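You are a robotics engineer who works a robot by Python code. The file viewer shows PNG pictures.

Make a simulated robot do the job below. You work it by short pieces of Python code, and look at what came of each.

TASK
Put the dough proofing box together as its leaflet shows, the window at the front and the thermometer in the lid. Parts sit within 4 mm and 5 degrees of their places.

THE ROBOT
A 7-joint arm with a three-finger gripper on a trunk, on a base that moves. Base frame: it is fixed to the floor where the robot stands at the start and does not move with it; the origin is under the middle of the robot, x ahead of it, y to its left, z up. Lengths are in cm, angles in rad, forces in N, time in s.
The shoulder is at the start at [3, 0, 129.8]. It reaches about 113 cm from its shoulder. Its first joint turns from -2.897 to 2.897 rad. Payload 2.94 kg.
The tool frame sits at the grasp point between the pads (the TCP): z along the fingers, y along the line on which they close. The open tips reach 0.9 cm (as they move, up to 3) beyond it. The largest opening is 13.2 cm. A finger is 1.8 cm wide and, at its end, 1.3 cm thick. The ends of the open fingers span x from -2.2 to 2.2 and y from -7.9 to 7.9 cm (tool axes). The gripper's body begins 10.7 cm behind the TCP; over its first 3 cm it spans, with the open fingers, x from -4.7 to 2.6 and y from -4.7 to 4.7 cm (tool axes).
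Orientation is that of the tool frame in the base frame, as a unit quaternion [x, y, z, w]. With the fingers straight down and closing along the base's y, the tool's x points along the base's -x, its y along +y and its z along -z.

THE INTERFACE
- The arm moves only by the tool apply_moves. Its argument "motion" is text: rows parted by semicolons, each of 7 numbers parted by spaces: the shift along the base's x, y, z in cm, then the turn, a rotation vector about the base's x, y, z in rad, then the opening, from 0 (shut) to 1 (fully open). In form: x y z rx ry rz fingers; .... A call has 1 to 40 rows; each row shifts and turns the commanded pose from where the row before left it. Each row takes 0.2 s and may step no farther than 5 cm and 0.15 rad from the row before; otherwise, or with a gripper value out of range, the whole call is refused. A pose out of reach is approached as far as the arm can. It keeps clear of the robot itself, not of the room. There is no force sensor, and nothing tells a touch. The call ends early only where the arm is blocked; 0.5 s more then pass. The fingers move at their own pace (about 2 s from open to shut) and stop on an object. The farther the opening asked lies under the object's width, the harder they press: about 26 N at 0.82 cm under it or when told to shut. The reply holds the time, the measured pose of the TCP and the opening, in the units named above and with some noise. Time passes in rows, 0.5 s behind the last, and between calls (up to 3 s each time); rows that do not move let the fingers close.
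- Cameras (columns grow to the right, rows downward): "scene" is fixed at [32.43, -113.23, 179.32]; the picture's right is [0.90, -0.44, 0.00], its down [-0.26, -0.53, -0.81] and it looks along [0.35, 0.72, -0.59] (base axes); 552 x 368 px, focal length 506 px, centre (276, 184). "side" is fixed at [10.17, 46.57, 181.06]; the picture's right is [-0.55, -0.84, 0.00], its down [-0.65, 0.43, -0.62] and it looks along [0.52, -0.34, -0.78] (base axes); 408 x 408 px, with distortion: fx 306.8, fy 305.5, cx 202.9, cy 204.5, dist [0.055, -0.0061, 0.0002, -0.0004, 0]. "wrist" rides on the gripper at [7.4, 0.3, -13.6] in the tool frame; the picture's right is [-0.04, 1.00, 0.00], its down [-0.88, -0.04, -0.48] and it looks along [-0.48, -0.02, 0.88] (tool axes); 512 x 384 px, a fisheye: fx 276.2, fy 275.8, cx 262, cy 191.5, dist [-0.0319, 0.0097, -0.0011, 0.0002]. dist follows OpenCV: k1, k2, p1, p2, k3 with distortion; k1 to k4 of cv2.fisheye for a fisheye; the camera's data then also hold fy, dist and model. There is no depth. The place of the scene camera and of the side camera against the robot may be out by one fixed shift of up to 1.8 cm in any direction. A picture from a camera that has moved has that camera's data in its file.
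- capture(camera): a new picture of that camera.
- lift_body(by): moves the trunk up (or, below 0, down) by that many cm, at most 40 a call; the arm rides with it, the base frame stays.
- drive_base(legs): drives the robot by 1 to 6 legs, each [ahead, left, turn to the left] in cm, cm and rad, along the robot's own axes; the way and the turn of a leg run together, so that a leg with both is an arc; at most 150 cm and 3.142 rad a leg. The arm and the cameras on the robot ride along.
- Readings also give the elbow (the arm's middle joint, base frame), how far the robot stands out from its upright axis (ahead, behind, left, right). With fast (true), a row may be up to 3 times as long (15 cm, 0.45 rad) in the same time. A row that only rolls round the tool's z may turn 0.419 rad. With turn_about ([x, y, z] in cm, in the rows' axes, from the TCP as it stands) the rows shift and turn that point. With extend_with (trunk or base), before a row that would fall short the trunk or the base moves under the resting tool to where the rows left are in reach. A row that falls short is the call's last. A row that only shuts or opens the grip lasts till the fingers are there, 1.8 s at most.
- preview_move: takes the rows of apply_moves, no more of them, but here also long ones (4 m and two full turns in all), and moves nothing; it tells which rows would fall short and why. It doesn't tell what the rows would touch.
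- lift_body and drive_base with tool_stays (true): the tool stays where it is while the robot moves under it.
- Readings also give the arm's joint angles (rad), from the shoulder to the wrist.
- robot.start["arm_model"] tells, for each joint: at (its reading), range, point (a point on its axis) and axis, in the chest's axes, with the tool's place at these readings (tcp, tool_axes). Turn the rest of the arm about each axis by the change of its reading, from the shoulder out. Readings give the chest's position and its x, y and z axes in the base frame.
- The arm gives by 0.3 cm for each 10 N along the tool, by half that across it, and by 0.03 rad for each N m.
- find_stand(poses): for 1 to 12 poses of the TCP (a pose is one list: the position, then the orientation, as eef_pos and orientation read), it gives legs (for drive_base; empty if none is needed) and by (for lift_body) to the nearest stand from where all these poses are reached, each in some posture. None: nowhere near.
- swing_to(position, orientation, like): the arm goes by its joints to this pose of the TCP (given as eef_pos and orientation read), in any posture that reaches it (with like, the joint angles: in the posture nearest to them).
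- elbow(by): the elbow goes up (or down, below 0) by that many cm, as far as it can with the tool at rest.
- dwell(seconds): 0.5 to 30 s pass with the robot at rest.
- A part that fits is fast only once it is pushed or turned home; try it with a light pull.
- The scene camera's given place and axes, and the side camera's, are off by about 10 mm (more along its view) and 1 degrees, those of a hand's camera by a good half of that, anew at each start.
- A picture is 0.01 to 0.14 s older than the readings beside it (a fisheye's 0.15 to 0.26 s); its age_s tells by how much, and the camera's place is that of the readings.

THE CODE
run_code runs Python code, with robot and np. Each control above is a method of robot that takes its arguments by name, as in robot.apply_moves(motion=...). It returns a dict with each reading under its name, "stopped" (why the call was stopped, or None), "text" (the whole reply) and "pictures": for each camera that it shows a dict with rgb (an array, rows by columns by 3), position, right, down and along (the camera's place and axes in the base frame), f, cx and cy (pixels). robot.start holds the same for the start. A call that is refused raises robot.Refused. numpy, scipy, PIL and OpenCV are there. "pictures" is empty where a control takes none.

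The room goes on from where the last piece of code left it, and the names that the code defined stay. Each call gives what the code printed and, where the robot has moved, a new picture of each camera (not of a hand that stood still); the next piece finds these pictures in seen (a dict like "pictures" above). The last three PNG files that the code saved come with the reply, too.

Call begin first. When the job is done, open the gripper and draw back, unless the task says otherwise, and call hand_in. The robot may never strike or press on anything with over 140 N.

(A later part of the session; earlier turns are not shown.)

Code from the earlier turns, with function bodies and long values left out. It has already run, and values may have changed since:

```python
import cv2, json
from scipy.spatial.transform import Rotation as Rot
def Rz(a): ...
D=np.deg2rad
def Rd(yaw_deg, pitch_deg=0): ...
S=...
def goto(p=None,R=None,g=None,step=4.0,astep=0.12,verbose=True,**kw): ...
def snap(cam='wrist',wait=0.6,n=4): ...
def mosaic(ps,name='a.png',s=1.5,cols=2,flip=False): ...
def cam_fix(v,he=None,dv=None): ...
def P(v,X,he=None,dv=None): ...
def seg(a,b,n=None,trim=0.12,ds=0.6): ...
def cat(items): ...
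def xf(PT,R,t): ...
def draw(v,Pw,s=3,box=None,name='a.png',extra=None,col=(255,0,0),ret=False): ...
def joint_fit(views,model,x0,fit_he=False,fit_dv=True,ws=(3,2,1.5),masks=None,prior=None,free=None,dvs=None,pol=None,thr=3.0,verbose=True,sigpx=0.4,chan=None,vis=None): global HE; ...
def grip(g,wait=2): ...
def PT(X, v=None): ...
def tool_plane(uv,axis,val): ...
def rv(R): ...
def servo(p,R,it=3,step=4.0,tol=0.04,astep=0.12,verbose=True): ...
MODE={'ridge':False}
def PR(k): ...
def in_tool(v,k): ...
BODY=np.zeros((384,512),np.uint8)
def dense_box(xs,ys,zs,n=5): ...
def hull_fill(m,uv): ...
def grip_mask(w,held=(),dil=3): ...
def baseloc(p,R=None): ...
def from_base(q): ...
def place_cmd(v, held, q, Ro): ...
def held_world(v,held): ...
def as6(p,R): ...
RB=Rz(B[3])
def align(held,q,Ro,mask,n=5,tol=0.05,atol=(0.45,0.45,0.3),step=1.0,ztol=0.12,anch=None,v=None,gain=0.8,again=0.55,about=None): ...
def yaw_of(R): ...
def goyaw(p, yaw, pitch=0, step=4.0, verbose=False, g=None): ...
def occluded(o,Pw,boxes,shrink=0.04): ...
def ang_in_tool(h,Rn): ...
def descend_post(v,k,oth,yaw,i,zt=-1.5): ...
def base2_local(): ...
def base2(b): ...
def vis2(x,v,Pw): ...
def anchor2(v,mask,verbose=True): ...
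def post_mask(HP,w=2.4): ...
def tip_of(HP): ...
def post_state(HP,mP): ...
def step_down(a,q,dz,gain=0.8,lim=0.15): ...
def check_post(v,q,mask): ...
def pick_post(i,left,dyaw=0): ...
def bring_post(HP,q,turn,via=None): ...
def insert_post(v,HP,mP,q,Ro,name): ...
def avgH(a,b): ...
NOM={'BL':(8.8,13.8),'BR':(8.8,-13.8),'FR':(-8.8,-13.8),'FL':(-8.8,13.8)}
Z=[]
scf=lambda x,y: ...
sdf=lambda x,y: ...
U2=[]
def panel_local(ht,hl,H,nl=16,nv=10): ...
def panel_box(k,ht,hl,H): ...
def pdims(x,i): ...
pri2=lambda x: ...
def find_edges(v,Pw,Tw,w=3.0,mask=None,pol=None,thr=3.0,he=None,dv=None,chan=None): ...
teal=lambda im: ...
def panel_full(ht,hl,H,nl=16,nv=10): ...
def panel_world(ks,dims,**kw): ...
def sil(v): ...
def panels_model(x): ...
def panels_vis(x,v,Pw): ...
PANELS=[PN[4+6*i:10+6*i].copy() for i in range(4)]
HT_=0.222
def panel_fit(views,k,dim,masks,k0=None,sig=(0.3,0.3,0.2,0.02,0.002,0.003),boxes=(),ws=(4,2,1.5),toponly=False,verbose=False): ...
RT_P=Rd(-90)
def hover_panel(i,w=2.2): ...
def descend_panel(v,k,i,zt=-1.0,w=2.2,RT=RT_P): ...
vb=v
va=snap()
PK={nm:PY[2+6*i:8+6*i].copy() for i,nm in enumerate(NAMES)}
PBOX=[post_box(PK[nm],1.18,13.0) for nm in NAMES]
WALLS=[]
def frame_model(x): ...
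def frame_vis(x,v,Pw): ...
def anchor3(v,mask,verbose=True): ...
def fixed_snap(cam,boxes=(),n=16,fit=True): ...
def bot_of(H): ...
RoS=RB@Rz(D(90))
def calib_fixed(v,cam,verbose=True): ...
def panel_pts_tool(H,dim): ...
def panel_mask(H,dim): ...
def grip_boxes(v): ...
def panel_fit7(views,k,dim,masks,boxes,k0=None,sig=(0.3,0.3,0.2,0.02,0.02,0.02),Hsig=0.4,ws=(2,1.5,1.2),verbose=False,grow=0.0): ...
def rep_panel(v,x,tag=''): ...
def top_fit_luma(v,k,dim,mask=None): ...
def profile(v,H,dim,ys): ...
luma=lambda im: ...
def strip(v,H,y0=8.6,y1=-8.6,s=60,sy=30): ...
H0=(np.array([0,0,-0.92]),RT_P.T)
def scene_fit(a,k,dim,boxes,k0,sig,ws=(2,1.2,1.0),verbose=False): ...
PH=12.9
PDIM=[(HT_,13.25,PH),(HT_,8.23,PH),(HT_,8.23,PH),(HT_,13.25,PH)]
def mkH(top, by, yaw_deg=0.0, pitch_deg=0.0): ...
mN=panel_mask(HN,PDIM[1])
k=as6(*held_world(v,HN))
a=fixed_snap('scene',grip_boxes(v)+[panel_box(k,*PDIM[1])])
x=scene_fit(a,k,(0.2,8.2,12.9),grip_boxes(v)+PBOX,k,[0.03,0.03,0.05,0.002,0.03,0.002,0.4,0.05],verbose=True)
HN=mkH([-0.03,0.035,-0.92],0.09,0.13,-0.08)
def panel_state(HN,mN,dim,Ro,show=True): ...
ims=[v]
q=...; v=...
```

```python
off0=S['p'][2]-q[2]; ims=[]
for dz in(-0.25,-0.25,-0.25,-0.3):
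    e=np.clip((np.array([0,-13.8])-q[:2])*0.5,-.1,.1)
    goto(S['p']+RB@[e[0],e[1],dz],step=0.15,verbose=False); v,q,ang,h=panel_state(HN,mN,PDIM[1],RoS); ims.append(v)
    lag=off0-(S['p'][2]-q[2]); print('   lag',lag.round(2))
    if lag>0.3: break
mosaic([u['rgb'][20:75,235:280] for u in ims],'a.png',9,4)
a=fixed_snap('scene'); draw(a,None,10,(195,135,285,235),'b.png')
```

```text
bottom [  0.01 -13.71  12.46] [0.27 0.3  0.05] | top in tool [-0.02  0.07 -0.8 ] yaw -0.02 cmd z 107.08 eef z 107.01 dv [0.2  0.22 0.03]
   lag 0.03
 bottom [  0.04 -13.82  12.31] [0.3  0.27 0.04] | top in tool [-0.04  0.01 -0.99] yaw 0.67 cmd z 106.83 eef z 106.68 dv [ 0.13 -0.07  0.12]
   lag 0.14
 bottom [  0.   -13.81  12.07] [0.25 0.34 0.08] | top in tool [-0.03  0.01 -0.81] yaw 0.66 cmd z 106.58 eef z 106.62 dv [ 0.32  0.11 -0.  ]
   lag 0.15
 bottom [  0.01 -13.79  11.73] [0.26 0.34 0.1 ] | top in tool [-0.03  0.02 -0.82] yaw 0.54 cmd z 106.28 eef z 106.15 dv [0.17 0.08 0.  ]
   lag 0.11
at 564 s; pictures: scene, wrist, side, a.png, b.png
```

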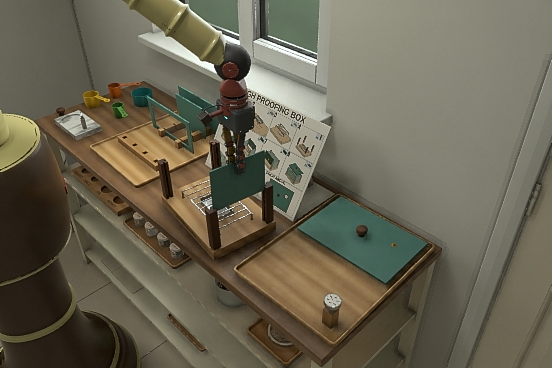

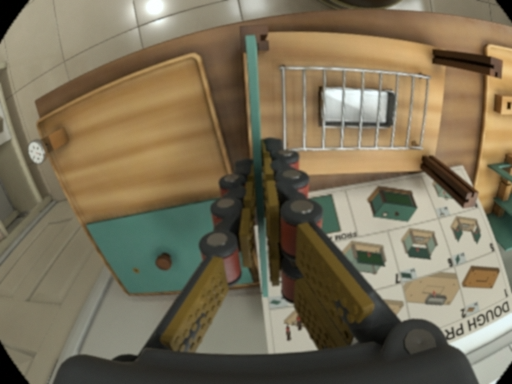

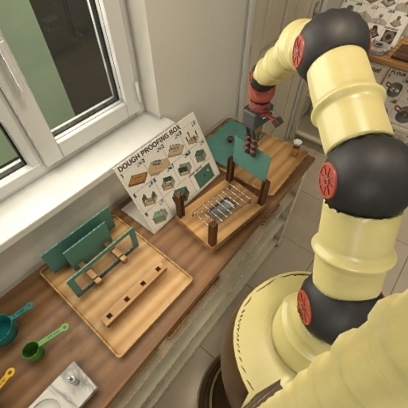

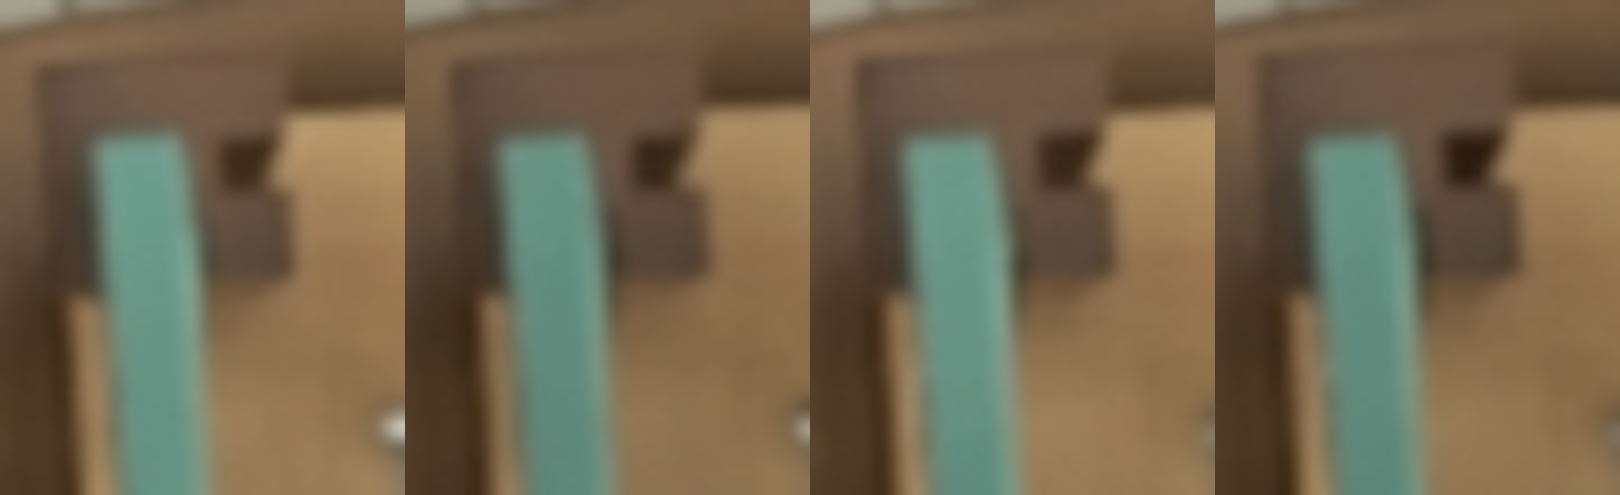

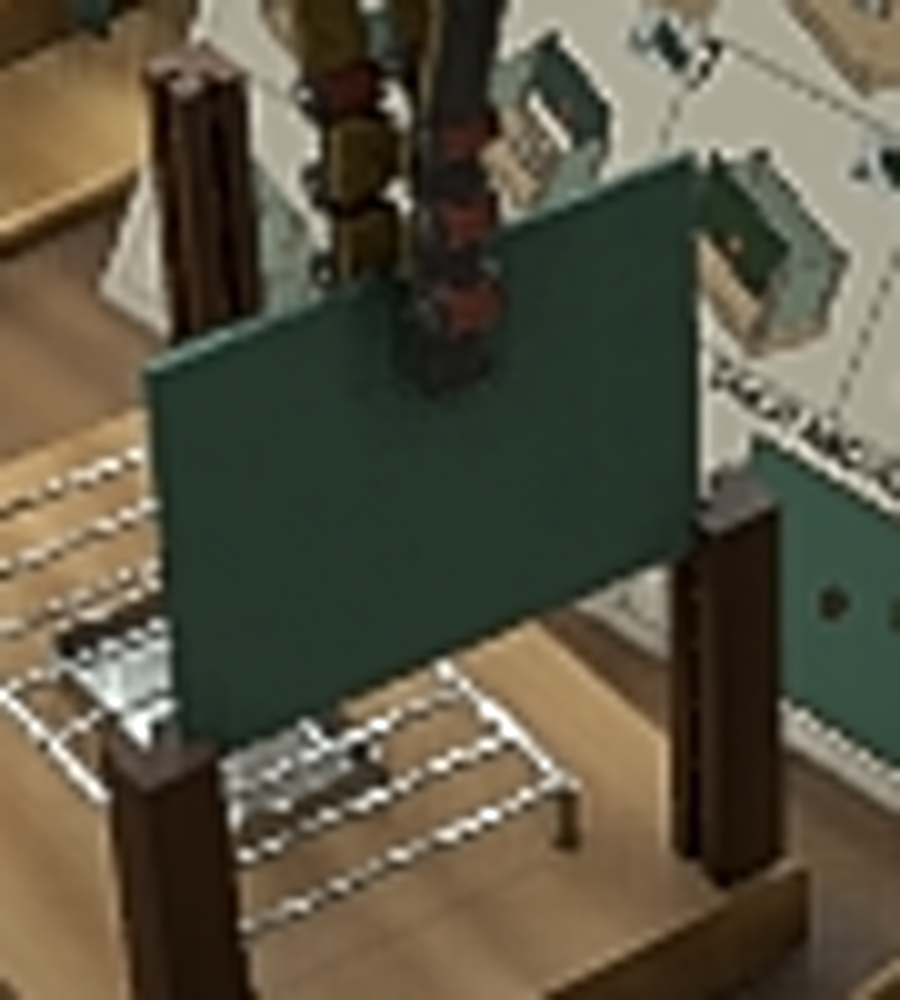

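```python
def slide_down(HN,mN,dim,Ro,tgt,q,stop=0.0):
    off0=S['p'][2]-q[2]
    for it in range(30):
        dz=-1.0 if q[2]>2.0 else (-0.5 if q[2]>0.7 else -0.25)
        p,R=held_world(S['v'],bot_of(HN)); mid=baseloc(p+R@[0,0,(13-q[2])/2])
        e=np.clip((np.array(tgt)-mid[:2])*0.7,-.12,.12)
        goto(S['p']+RB@[e[0],e[1],dz],step=0.25,verbose=False); v,q,ang,h=panel_state(HN,mN,dim,Ro); S['v']=v
        lag=off0-(S['p'][2]-q[2])
        if lag>0.42 or h[0][2]<HN[0][2]-0.35: print('stopped, lag',lag); break
    return v,q,lag
S['v']=v
v,q,lag=slide_down(HN,mN,PDIM[1],RoS,[0,-13.8],q)
```

```text
bottom [  0.03 -13.78  10.74] [0.25 0.31 0.08] | top in tool [-0.04  0.08 -0.94] yaw -0.08 cmd z 105.28 eef z 105.25 dv [ 0.09  0.18 -0.06]
 bottom [ -0.01 -13.83   9.74] [ 0.16  0.29 -0.01] | top in tool [-0.03  0.07 -0.84] yaw -0.01 cmd z 104.28 eef z 104.29 dv [0.15 0.22 0.21]
 bottom [  0.01 -13.81   8.75] [ 0.18  0.33 -0.01] | top in tool [-0.03  0.06 -0.86] yaw 0.02 cmd z 103.28 eef z 103.23 dv [0.21 0.15 0.07]
 bottom [ -0.07 -13.68   7.77] [ 0.17  0.27 -0.05] | top in tool [-0.04  0.07 -0.97] yaw -0.05 cmd z 102.28 eef z 102.23 dv [0.04 0.03 0.14]
 bottom [ -0.02 -13.79   6.84] [ 0.17  0.3  -0.06] | top in tool [-0.04  0.07 -0.92] yaw -0.03 cmd z 101.28 eef z 101.21 dv [0.18 0.11 0.12]
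 bottom [ -0.01 -13.82   5.83] [ 0.03  0.54 -0.02] | top in tool [-0.03  0.06 -0.93] yaw 0.13 cmd z 100.28 eef z 100.31 dv [0.36 0.32 0.17]
 bottom [  0.   -13.83   4.89] [-0.02  0.42 -0.12] | top in tool [-0.03  0.04 -0.85] yaw 0.21 cmd z 99.28 eef z 99.13 dv [0.13 0.36 0.29]
 bottom [ -0.11 -13.69   3.76] [ 0.17  0.29 -0.03] | top in tool [-0.01  0.03 -0.82] yaw 0.28 cmd z 98.28 eef z 98.2 dv [0.15 0.16 0.04]
 bottom [ -0.   -13.82   2.77] [ 0.21  0.16 -0.14] | top in tool [-0.03  0.03 -0.86] yaw 0.35 cmd z 97.28 eef z 97.25 dv [0.1  0.13 0.03]
 bottom [ -0.04 -13.85   1.91] [-0.09  0.52 -0.05] | top in tool [-0.01  0.02 -0.87] yaw 0.3 cmd z 96.28 eef z 96.21 dv [0.37 0.31 0.22]
 bottom [  0.01 -13.84   1.33] [ 0.07  0.49 -0.03] | top in tool [-0.01  0.02 -0.95] yaw 0.3 cmd z 95.78 eef z 95.73 dv [0.18 0.18 0.24]
 bottom [ -0.06 -13.89   0.73] [ 0.34 -0.02 -0.09] | top in tool [-0.02  0.01 -0.95] yaw 0.24 cmd z 95.28 eef z 95.25 dv [-0.    0.07  0.03]
 bottom [ -0.02 -13.83   0.2 ] [ 0.23  0.14 -0.13] | top in tool [-0.02  0.02 -0.94] yaw 0.26 cmd z 94.78 eef z 94.61 dv [-0.1   0.1   0.04]
 bottom [ -0.02 -13.78   0.05] [ 0.31  0.09 -0.13] | top in tool [-0.03  0.02 -0.94] yaw 0.27 cmd z 94.53 eef z 94.55 dv [-0.09  0.    0.01]
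 bottom [  0.   -13.75  -0.09] [ 0.3  -0.06 -0.13] | top in tool [-0.02  0.02 -0.97] yaw 0.29 cmd z 94.28 eef z 94.33 dv [ 0.01 -0.03 -0.08]
 bottom [ -0.01 -13.78  -0.07] [ 0.31  0.01 -0.16] | top in tool [-0.02  0.02 -0.99] yaw 0.25 cmd z 94.03 eef z 94.33 dv [ 0.   -0.01 -0.06]
stopped, lag 0.44571039629407494
at 591 s; pictures: scene, wrist, side
```

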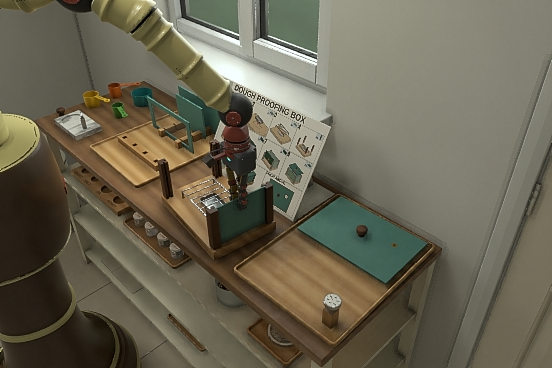

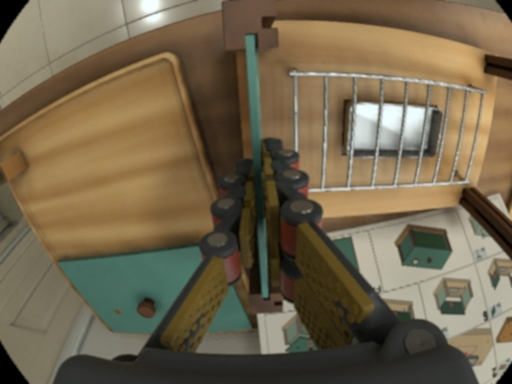

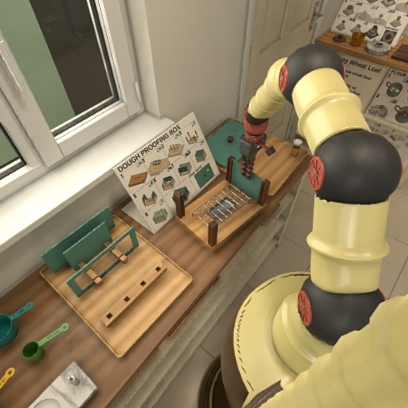

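```python
goto(S['p']+[0,0,0.3],step=0.2,verbose=False); grip(2.2/13.2,2)
goto(S['p']+[0,0,7],step=1.5,verbose=False)
v=snap(); vR=v
WALLS.append((from_base([0,-13.8,6.4]),RoS,(0.2,8.2,6.4)))
PH=12.82; PDIM=[(HT_,13.25,PH),(HT_,8.23,PH),(HT_,8.23,PH),(HT_,13.25,PH)]
goto(S['p']*[1,1,0]+[0,0,104],verbose=False)
goyaw([67,20,104],-30)
v,k=hover_panel(2)
mosaic([vR['rgb'],draw(v,v['dots'],1,None,ret=True)],s=1.85)
```

```text
servo at [79.206 49.833 96.665] err [-0.06   0.177 -0.21 ] [ 0.12 -0.03  0.  ] eef [79.01, 49.76, 96.59] q [-0.457, 0.7, 0.599, 1.012, -0.003, 0.791, 1.745]
[79.339 49.608 92.678] [16.086 -1.872  0.027] (54, 0.32) in tool [-0.261 -0.073  3.976] [ 0.048 -0.116  0.096]
at 605 s; pictures: scene, wrist, side, a.png
```

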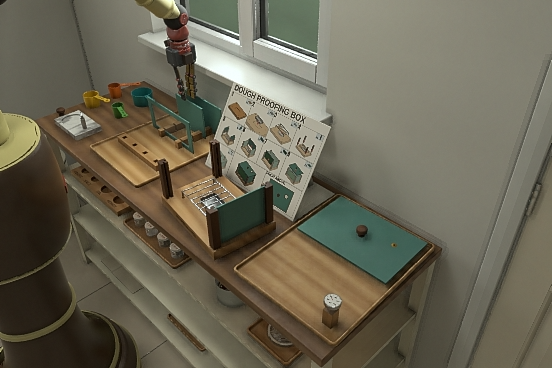

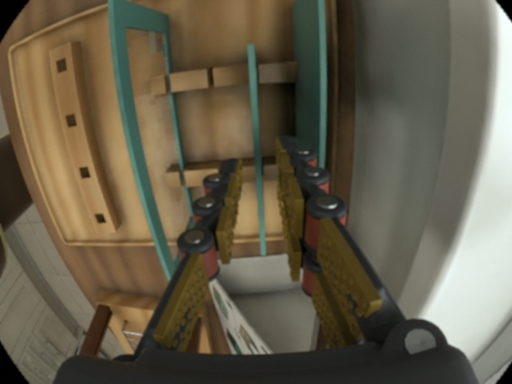

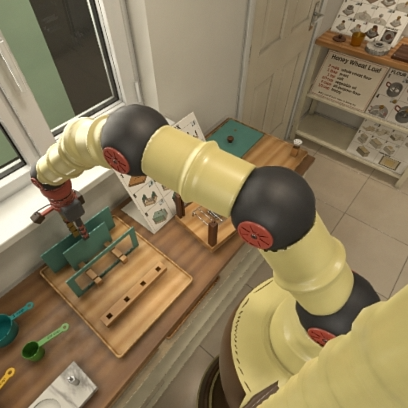

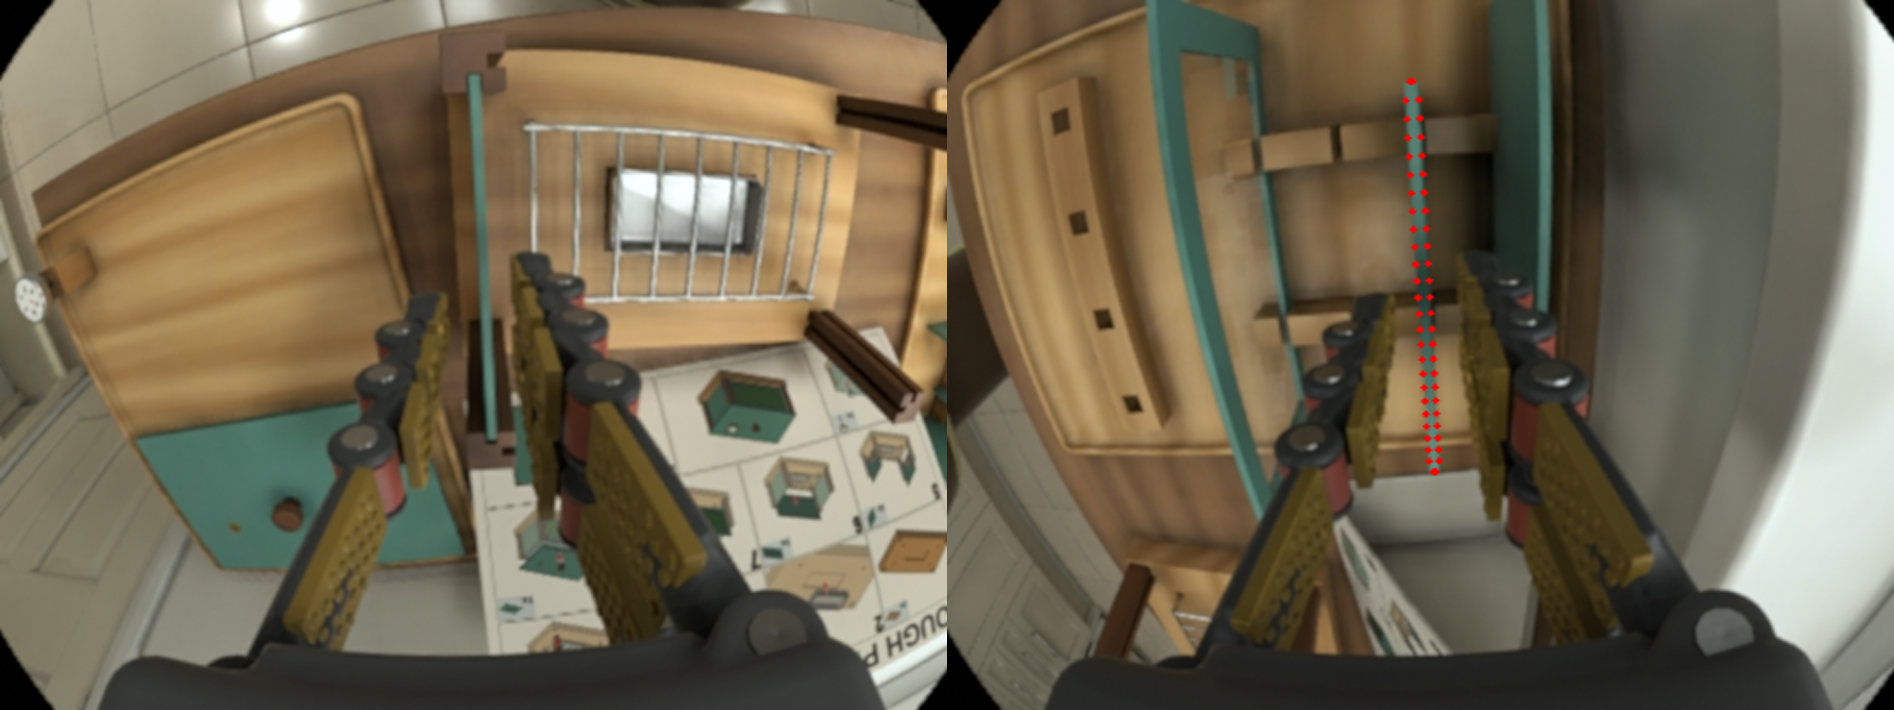

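```python
vS1=v
v,k,h=descend_panel(v,k,2); vb=v; vS2=v
r=grip(0,4); print('opening',r['opening'])
va=snap(); k=panel_fit([va],k,PDIM[2],[BODY>0],toponly=True,sig=(0.15,0.15,0.1,0.02,0.002,0.01)); HN0=in_tool(va,k); print(va['q'],HN0[0],ang_in_tool(HN0,RT_P.T))
goto(S['p']+PR(k)@[0,0,3],step=0.6,verbose=False); vc=snap()
goto(S['p']+PR(k)@[0,0,3],step=1.5,verbose=False)
goto(S['p']*[1,1,0]+[0,0,111],Rd(-73.8),step=3,verbose=False)
goto([68,38,111],Rd(-73.8),step=3,verbose=False)
HN=mkH(HN0[0],0.06,0.13,ang_in_tool(HN0,RT_P.T)[1])
p,R=place_cmd(None,bot_of(HN),[0,13.8,15.0],RoS); print(p,yaw_of(R))
goyaw([p[0],p[1],112],yaw_of(R),step=3); servo(p,R,it=1)
mN=panel_mask(HN,PDIM[2]); v,q,ang,h=panel_state(HN,mN,PDIM[2],RoS)
mosaic([strip(u,(np.array([0,0,HN0[0][2]]),RT_P.T),sy=60) for u in(vb,va,vc,v)],'a.png',1,4)
```

```text
[79.299 49.573 92.754] [16.159 -1.872 -0.089] (54, 0.6) in tool [ 0.134  0.151 -0.791] [ 0.104 -0.203  0.031]
[79.37  49.658 92.741] [16.191 -1.872 -0.003] (54, 0.47) in tool [-0.072 -0.045 -0.963] [ 0.015 -0.181  0.078]
opening 0.41
(54, 0.49) [-0.069  0.041 -0.937] [ 0.084 -0.463  0.165]
[ 67.673  13.538 109.376] 10.193792587438592
servo at [ 67.837  13.627 109.425] err [0.164 0.089 0.049] [ 0.05 -0.3  -0.02] eef [67.71, 13.64, 109.48] q [0.084, 0.119, 0.709, 1.564, 0.0, 0.749, -0.262]
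 bottom [ 0.37 13.87 15.23] [ 0.13 -0.24 -0.14] | top in tool [-0.07  0.05 -0.92] yaw 0.15 cmd z 109.71 eef z 109.51 dv [ 0.21 -0.    0.17]
at 623 s; pictures: scene, wrist, side, a.png
```

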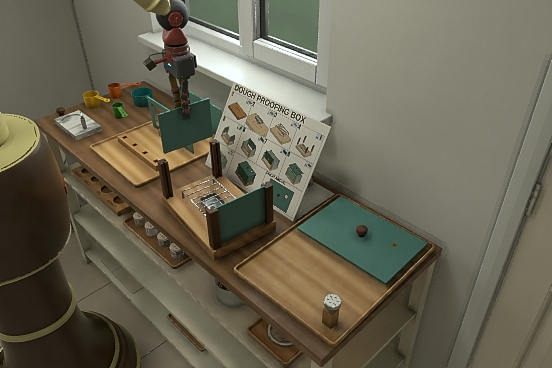

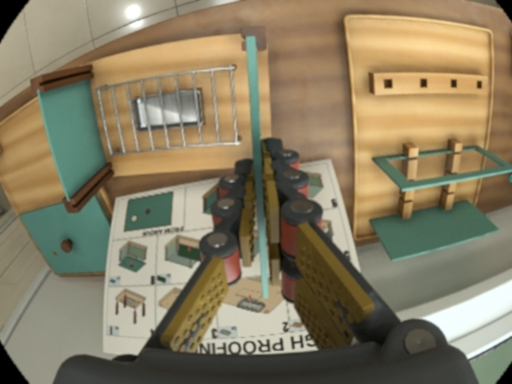

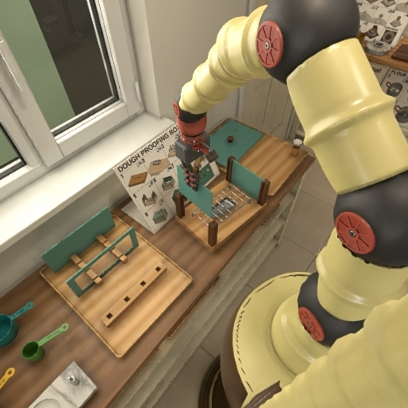

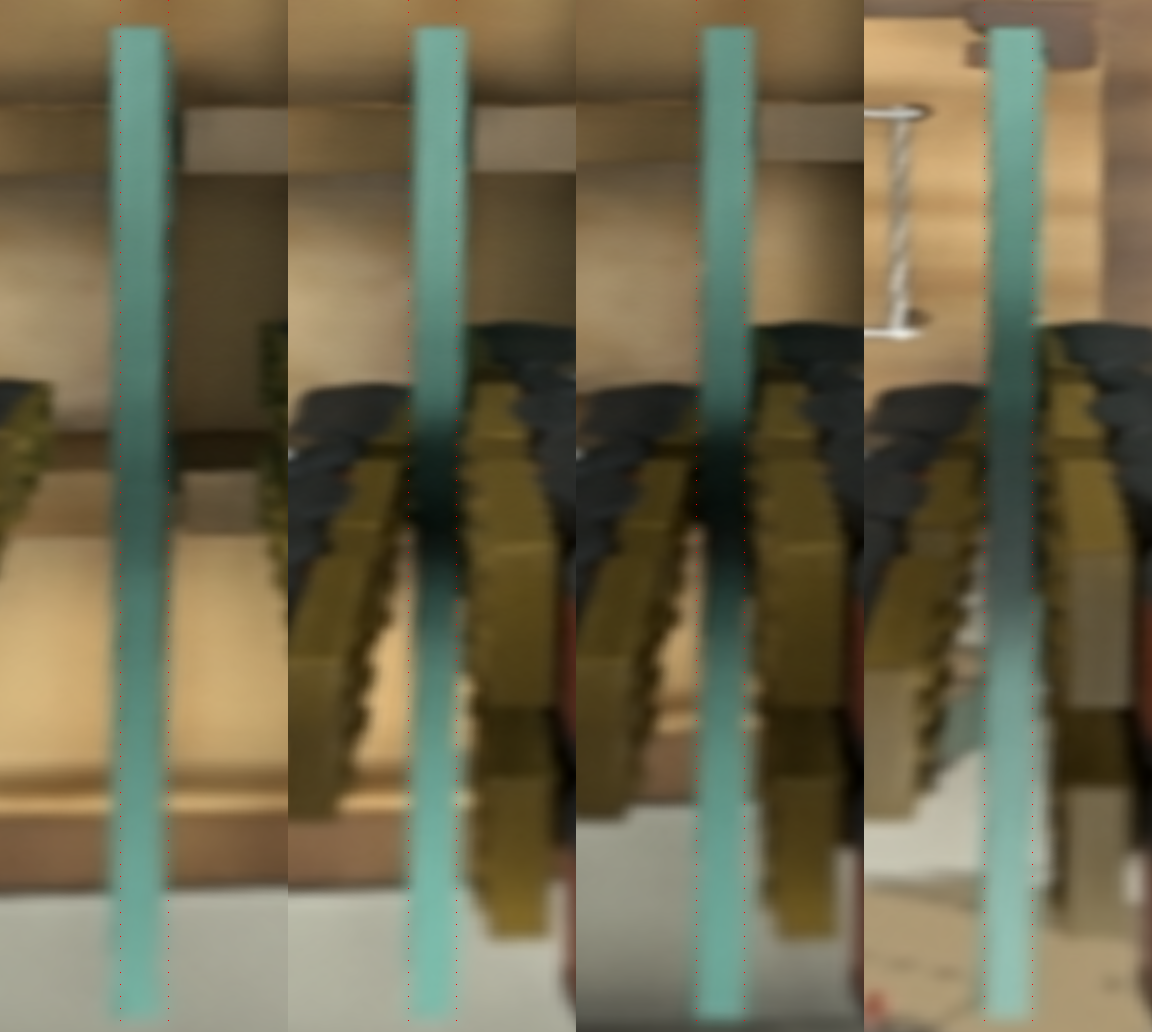

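```python
def top_model(k):
    it=[]
    for a_ in range(4):
        for s0,s1 in((-0.88,-0.38),(0.38,0.88)): it.append(xf(seg((1.18,s0*1.18,0),(1.18,s1*1.18,0),5,0.0),Rz(a_*np.pi/2),0))
    return xf(cat(it),RB,k[:3])
def post_top(v,nm,mask):
    k=PK[nm][:3].copy()
    k=joint_fit([v],top_model,k,fit_dv=False,ws=(2.5,1.5),masks=[mask],free=[0,1],prior=lambda x:(x-PK[nm][:3])/0.3,thr=1.5,verbose=False)
    return baseloc(k)[:2]-NOM[nm]
def thin_mask(H,dim):
    m=np.zeros((384,512),np.uint8)
    for y0 in np.linspace(-dim[1],dim[1],13)[:-1]:
        hull_fill(m,PT(dense_box((-dim[0],dim[0]),(y0,y0+dim[1]/6),(-dim[2],0),3)@H[1].T+H[0]))
    return grip_mask(0.4,dil=1)|(cv2.dilate(m,np.ones((5,5),np.uint8))>0)
HN=mkH([-0.07,0.04,-0.93],0.09,0.13,-0.35); mN=panel_mask(HN,PDIM[2]); mThin=thin_mask(HN,PDIM[2])
v=align(bot_of(HN),[0,13.8,13.45],RoS,mN,n=4,tol=0.06,atol=(0.45,0.45,0.2),anch=anchor3)
print('near post seen off by',post_top(v,'FL',mThin), ' first panel check',post_top(ims[0],'FR',mThin))
draw(v,None,10,(225,15,285,85),'a.png')
```

```text
align 0 err [0.368 0.087 1.785] [ 0.34 -0.11 -0.16] dv [ 0.32 -0.05  0.07]
 align 1 err [0.068 0.205 0.086] [ 0.24 -0.14 -0.13] dv [ 0.28 -0.03  0.09]
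 align 2 err [-0.061  0.029  0.031] [ 0.34 -0.13 -0.1 ] dv [ 0.25 -0.13  0.25]
 align 3 err [-0.057 -0.095  0.059] [ 0.35 -0.16 -0.1 ] dv [ 0.14 -0.11  0.13]
 align 4 err [-0.035  0.03   0.006] [ 0.34 -0.17 -0.09] dv [ 0.24 -0.    0.14]
near post seen off by [-0.06  -0.005]  first panel check [-0.008 -0.034]
at 628 s; pictures: scene, wrist, side, a.png
```

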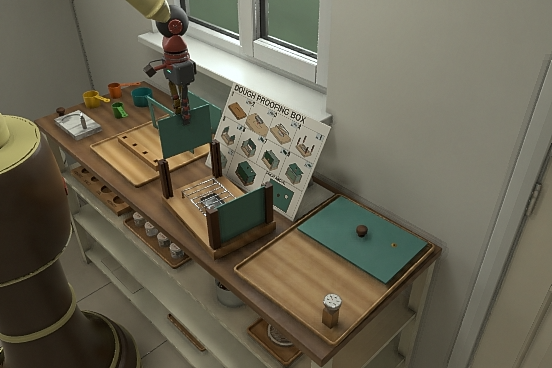

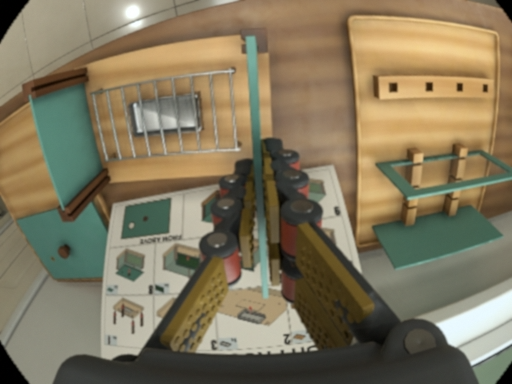

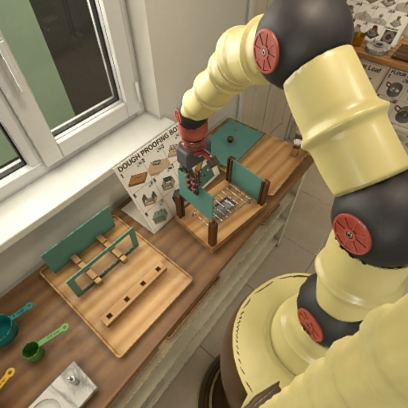

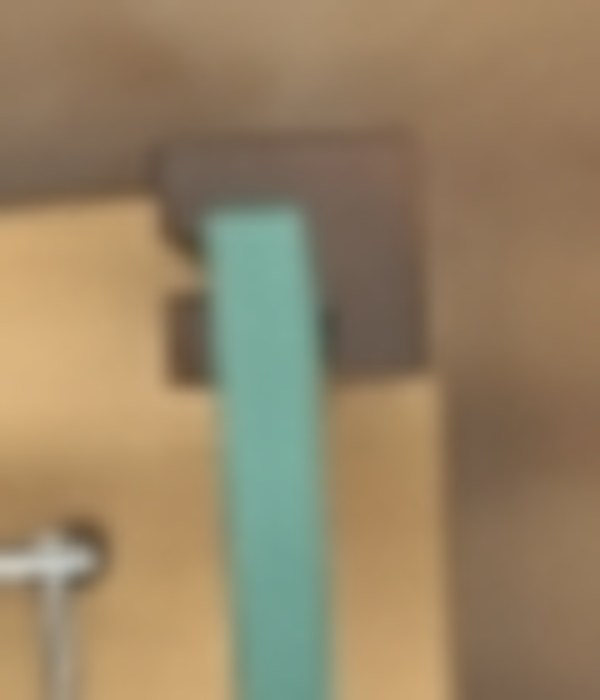

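```python
def enter_panel(HN,mN,dim,Ro,tgt,depth=11.8):
    v,q,ang,h=panel_state(HN,mN,dim,Ro); off0=S['p'][2]-q[2]; ims=[v]; z0=h[0][2]; waits=0
    for it in range(14):
        err=np.array(tgt)-q[:2]; e=np.clip(err*0.6,-.1,.1)
        dz=-0.22
        if 13.0<q[2]<13.3 and np.abs(err).max()>0.07 and waits<3: dz=0; waits+=1
        goto(S['p']+RB@[e[0],e[1],dz],step=0.15,verbose=False); v,q,ang,h=panel_state(HN,mN,dim,Ro); ims.append(v)
        lag=off0-(S['p'][2]-q[2])
        if lag>0.33: print('BLOCKED',lag); break
        if q[2]<depth: break
    S['v']=v; S['ims']=ims
    return v,q,lag
v,q,lag=enter_panel(HN,mN,PDIM[2],RoS,[-0.04,13.8])
mosaic([u['rgb'][20:75,235:280] for u in S['ims'][-8:]],'a.png',7,4)
a=fixed_snap('scene'); draw(a,None,10,(145,90,235,190),'b.png')
```

```text
bottom [-0.03 13.83 13.46] [ 0.36 -0.16 -0.09] | top in tool [-0.08  0.05 -0.94] yaw 0.13 cmd z 107.78 eef z 107.85 dv [ 0.25 -0.01  0.14]
 bottom [-0.12 13.78 13.21] [ 0.38 -0.2  -0.06] | top in tool [-0.07  0.05 -0.94] yaw 0.12 cmd z 107.56 eef z 107.53 dv [ 0.21 -0.17  0.14]
 bottom [-0.05 13.9  13.21] [ 0.29 -0.16 -0.1 ] | top in tool [-0.07  0.04 -0.94] yaw 0.14 cmd z 107.56 eef z 107.53 dv [ 0.24 -0.07  0.17]
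 bottom [-0.05 13.76 13.25] [ 0.35 -0.16 -0.09] | top in tool [-0.08  0.04 -0.94] yaw 0.14 cmd z 107.56 eef z 107.46 dv [ 0.2  -0.04  0.18]
 bottom [-0.05 13.77 13.08] [ 0.38 -0.16 -0.1 ] | top in tool [-0.07  0.04 -0.94] yaw 0.15 cmd z 107.34 eef z 107.3 dv [ 0.11 -0.14  0.22]
 bottom [-0.05 13.86 12.77] [ 0.21 -0.12 -0.16] | top in tool [-0.08  0.05 -0.94] yaw 0.13 cmd z 107.12 eef z 106.95 dv [ 0.14 -0.1   0.04]
 bottom [ 0.01 13.76 12.57] [ 0.14 -0.02 -0.25] | top in tool [-0.07  0.04 -0.94] yaw 0.16 cmd z 106.9 eef z 106.86 dv [0.27 0.13 0.19]
 bottom [-0.01 13.79 12.35] [ 0.27  0.   -0.24] | top in tool [-0.08  0.04 -0.95] yaw 0.13 cmd z 106.68 eef z 106.66 dv [0.34 0.17 0.09]
 bottom [ 0.01 13.9  12.15] [ 0.2  -0.05 -0.23] | top in tool [-0.08  0.05 -0.95] yaw 0.1 cmd z 106.46 eef z 106.42 dv [ 0.27 -0.01  0.12]
 bottom [-0.29 13.74 11.89] [ 0.27 -0.3   0.  ] | top in tool [-0.07  0.05 -0.95] yaw 0.13 cmd z 106.24 eef z 106.12 dv [ 0.12 -0.06  0.08]
 bottom [-0.05 13.78 11.63] [ 0.01 -0.02 -0.26] | top in tool [-0.07  0.05 -0.95] yaw 0.15 cmd z 106.02 eef z 105.9 dv [0.34 0.13 0.04]
at 641 s; pictures: scene, wrist, side, a.png, b.png
```

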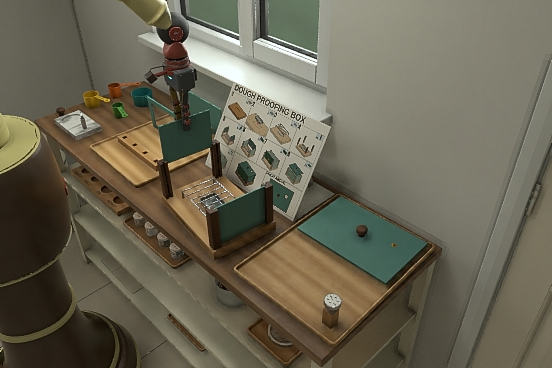

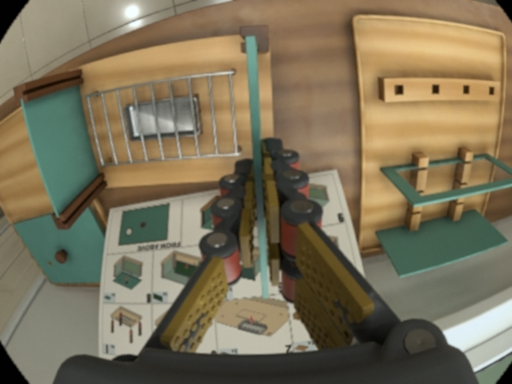

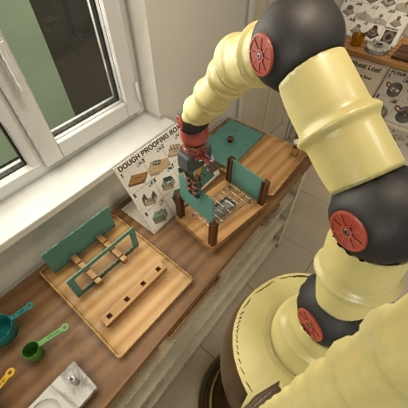

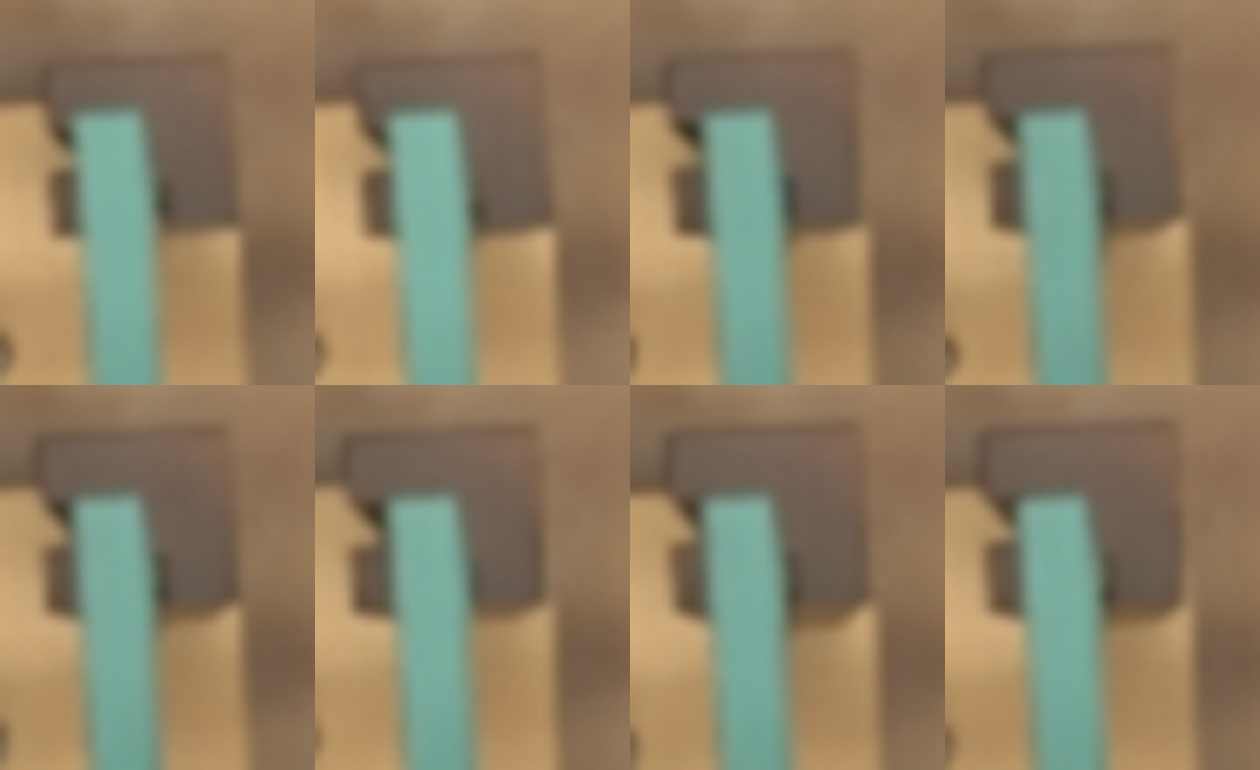

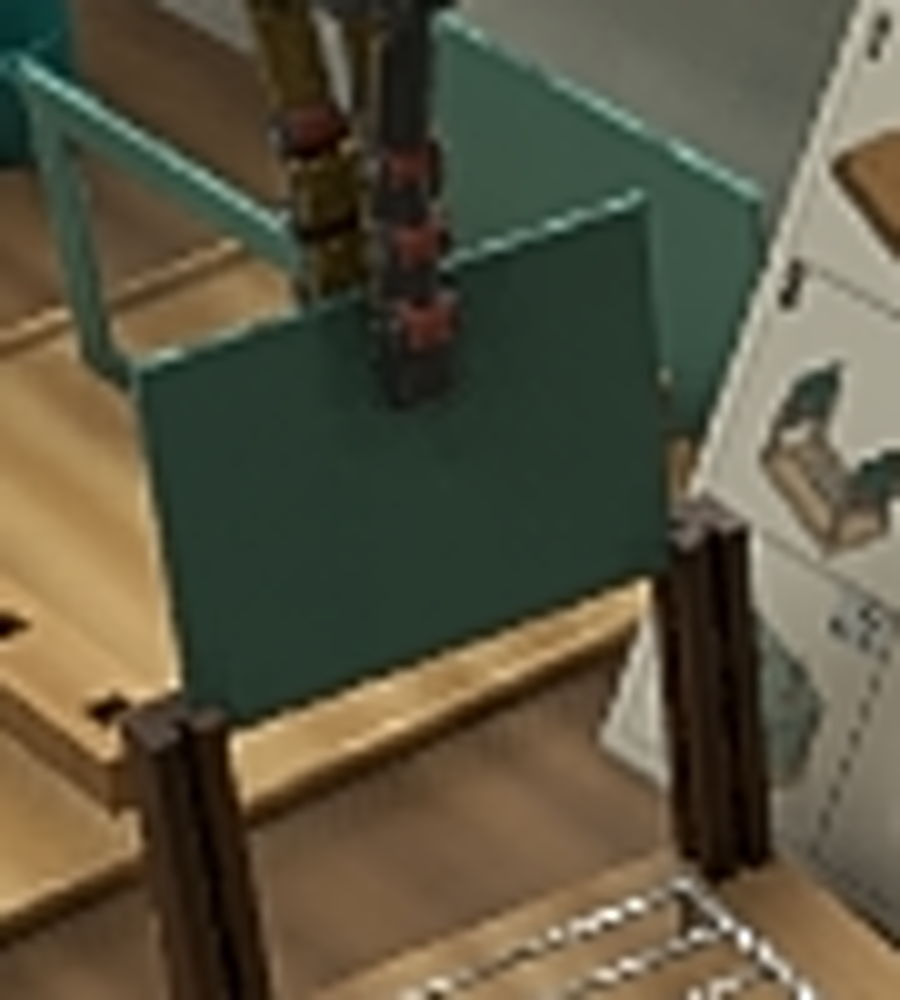

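```python
LOOSE=np.array([.15,.15,.12,.0008,.0008,.0008])
v,q,lag=slide_down(HN,mN,PDIM[2],RoS,[0,13.8],q)
```

```text
bottom [-0.07 13.84 10.54] [ 0.12 -0.2  -0.09] | top in tool [-0.08  0.05 -1.07] yaw 0.15 cmd z 105.02 eef z 104.89 dv [0.07 0.08 0.04]
 bottom [ 0.03 13.81  9.65] [ 0.15 -0.23 -0.08] | top in tool [-0.07  0.04 -0.92] yaw 0.21 cmd z 104.02 eef z 103.88 dv [ 0.14  0.05 -0.01]
 bottom [ 0.02 13.81  8.68] [ 0.24 -0.23 -0.07] | top in tool [-0.07  0.04 -0.95] yaw 0.2 cmd z 103.02 eef z 103.04 dv [ 0.16  0.22 -0.01]
 bottom [ 0.12 13.79  7.62] [ 0.18 -0.26 -0.09] | top in tool [-0.07  0.04 -0.93] yaw 0.24 cmd z 102.02 eef z 101.97 dv [ 0.07 -0.01 -0.02]
 bottom [ 0.01 13.87  6.64] [ 0.14 -0.17 -0.16] | top in tool [-0.07  0.03 -0.9 ] yaw 0.26 cmd z 101.02 eef z 100.97 dv [0.11 0.08 0.12]
 bottom [-0.07 13.78  5.67] [ 0.22 -0.22 -0.07] | top in tool [-0.07  0.03 -0.92] yaw 0.29 cmd z 100.02 eef z 99.94 dv [0.11 0.09 0.02]
 bottom [-0.09 13.79  4.61] [ 0.21 -0.27 -0.05] | top in tool [-0.07  0.03 -0.95] yaw 0.31 cmd z 99.02 eef z 99.01 dv [ 0.08 -0.09  0.11]
 bottom [ 0.04 13.89  3.62] [ 0.18 -0.29 -0.06] | top in tool [-0.07  0.02 -0.95] yaw 0.29 cmd z 98.02 eef z 97.96 dv [ 0.16 -0.04 -0.03]
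 bottom [ 0.03 13.73  2.56] [-0.05  0.01 -0.16] | top in tool [-0.07  0.02 -0.95] yaw 0.37 cmd z 97.02 eef z 97.08 dv [ 0.25  0.24 -0.07]
 bottom [-0.09 13.75  1.56] [-0.16 -0.03 -0.03] | top in tool [-0.05  0.01 -0.91] yaw 0.34 cmd z 96.02 eef z 95.91 dv [ 0.07  0.06 -0.04]
 bottom [ 0.   13.83  1.09] [-0.18  0.05 -0.11] | top in tool [-0.07  0.01 -0.96] yaw 0.33 cmd z 95.52 eef z 95.43 dv [ 0.17 -0.02 -0.04]
 bottom [-0.   13.78  0.52] [-0.1  -0.04 -0.01] | top in tool [-0.07  0.01 -0.96] yaw 0.29 cmd z 95.02 eef z 94.82 dv [-0.02  0.04 -0.18]
 bottom [-0.01 13.82  0.33] [-0.06 -0.02 -0.01] | top in tool [-0.07  0.01 -0.96] yaw 0.31 cmd z 94.77 eef z 94.71 dv [0.16 0.12 0.11]
 bottom [ 0.02 13.79  0.09] [-0.05  0.09  0.01] | top in tool [-0.05  0.01 -0.97] yaw 0.29 cmd z 94.52 eef z 94.51 dv [ 0.14 -0.02 -0.04]
 bottom [ 0.11 13.79 -0.02] [-0.03 -0.2   0.  ] | top in tool [-0.05  0.01 -1.  ] yaw 0.3 cmd z 94.27 eef z 94.33 dv [ 0.1   0.13 -0.03]
 bottom [ 0.12 13.79 -0.03] [-0.04 -0.2   0.01] | top in tool [-0.05  0.01 -1.  ] yaw 0.3 cmd z 94.02 eef z 94.32 dv [ 0.1   0.14 -0.03]
 bottom [ 0.12 13.79 -0.02] [-0.07 -0.2   0.01] | top in tool [-0.05  0.01 -1.  ] yaw 0.31 cmd z 93.77 eef z 94.32 dv [ 0.09  0.14 -0.03]
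stopped, lag 0.5996870204547378
at 671 s; pictures: scene, wrist, side
```

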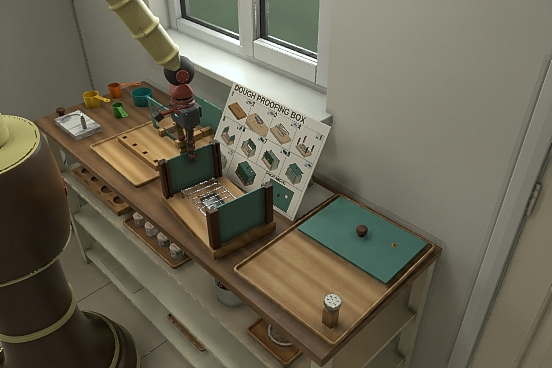

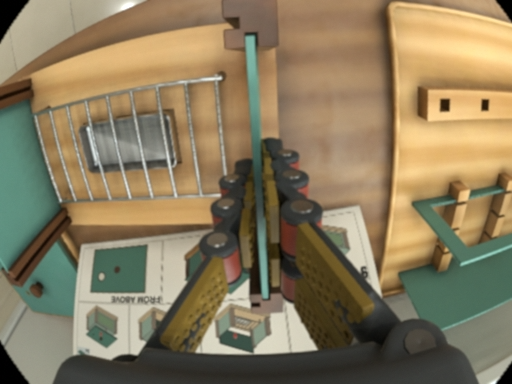

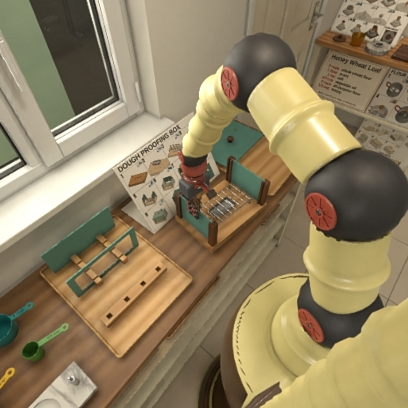

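```python
goto(S['p']+[0,0,0.5],step=0.2,verbose=False); grip(2.2/13.2,2)
goto(S['p']+[0,0,9],step=1.5,verbose=False)
WALLS.append((from_base([0,13.8,6.4]),RoS,(0.2,8.2,6.4)))
NP=Rz(D(16.2))[:,0]; UP_=Rz(D(16.2))[:,1]
print('back panel plane',PANELS[3][:3]@NP, 'along',PANELS[3][:3]@UP_)
def sill_line(d,z): return np.array([NP*d+UP_*t+[0,0,z] for t in np.linspace(0,60,40)])
ims=[]
for u in(vS1,vS2,U2[2],Z[0]):
    im=draw(u,np.vstack([sill_line(98.0,102.9),sill_line(98.0,100.4)]),1.8,None,ret=True,extra=P(u,np.vstack([sill_line(99.0,102.9),sill_line(99.0,100.4)])))
    ims.append(im)
mosaic(ims,'a.png',1,2)
print('finger joints in tool frame', tool_plane([(420,341)],0,2.4), tool_plane([(300,208),(293,176),(285,157)],0,2.3), tool_plane([(322,208),(384,313),(378,330)],0,2.2))
```

```text
back panel plane 94.64991103699673 along 25.572222971273376
finger joints in tool frame [[  2.4     3.342 -11.371]] [[ 2.3    1.492 -5.857]
 [ 2.3    1.535 -3.382]
 [ 2.3    1.395 -1.234]] [[  2.2     2.269  -5.782]
 [  2.2     2.883 -10.328]
 [  2.2     2.605 -10.75 ]]
at 675 s; pictures: scene, wrist, side, a.png
```

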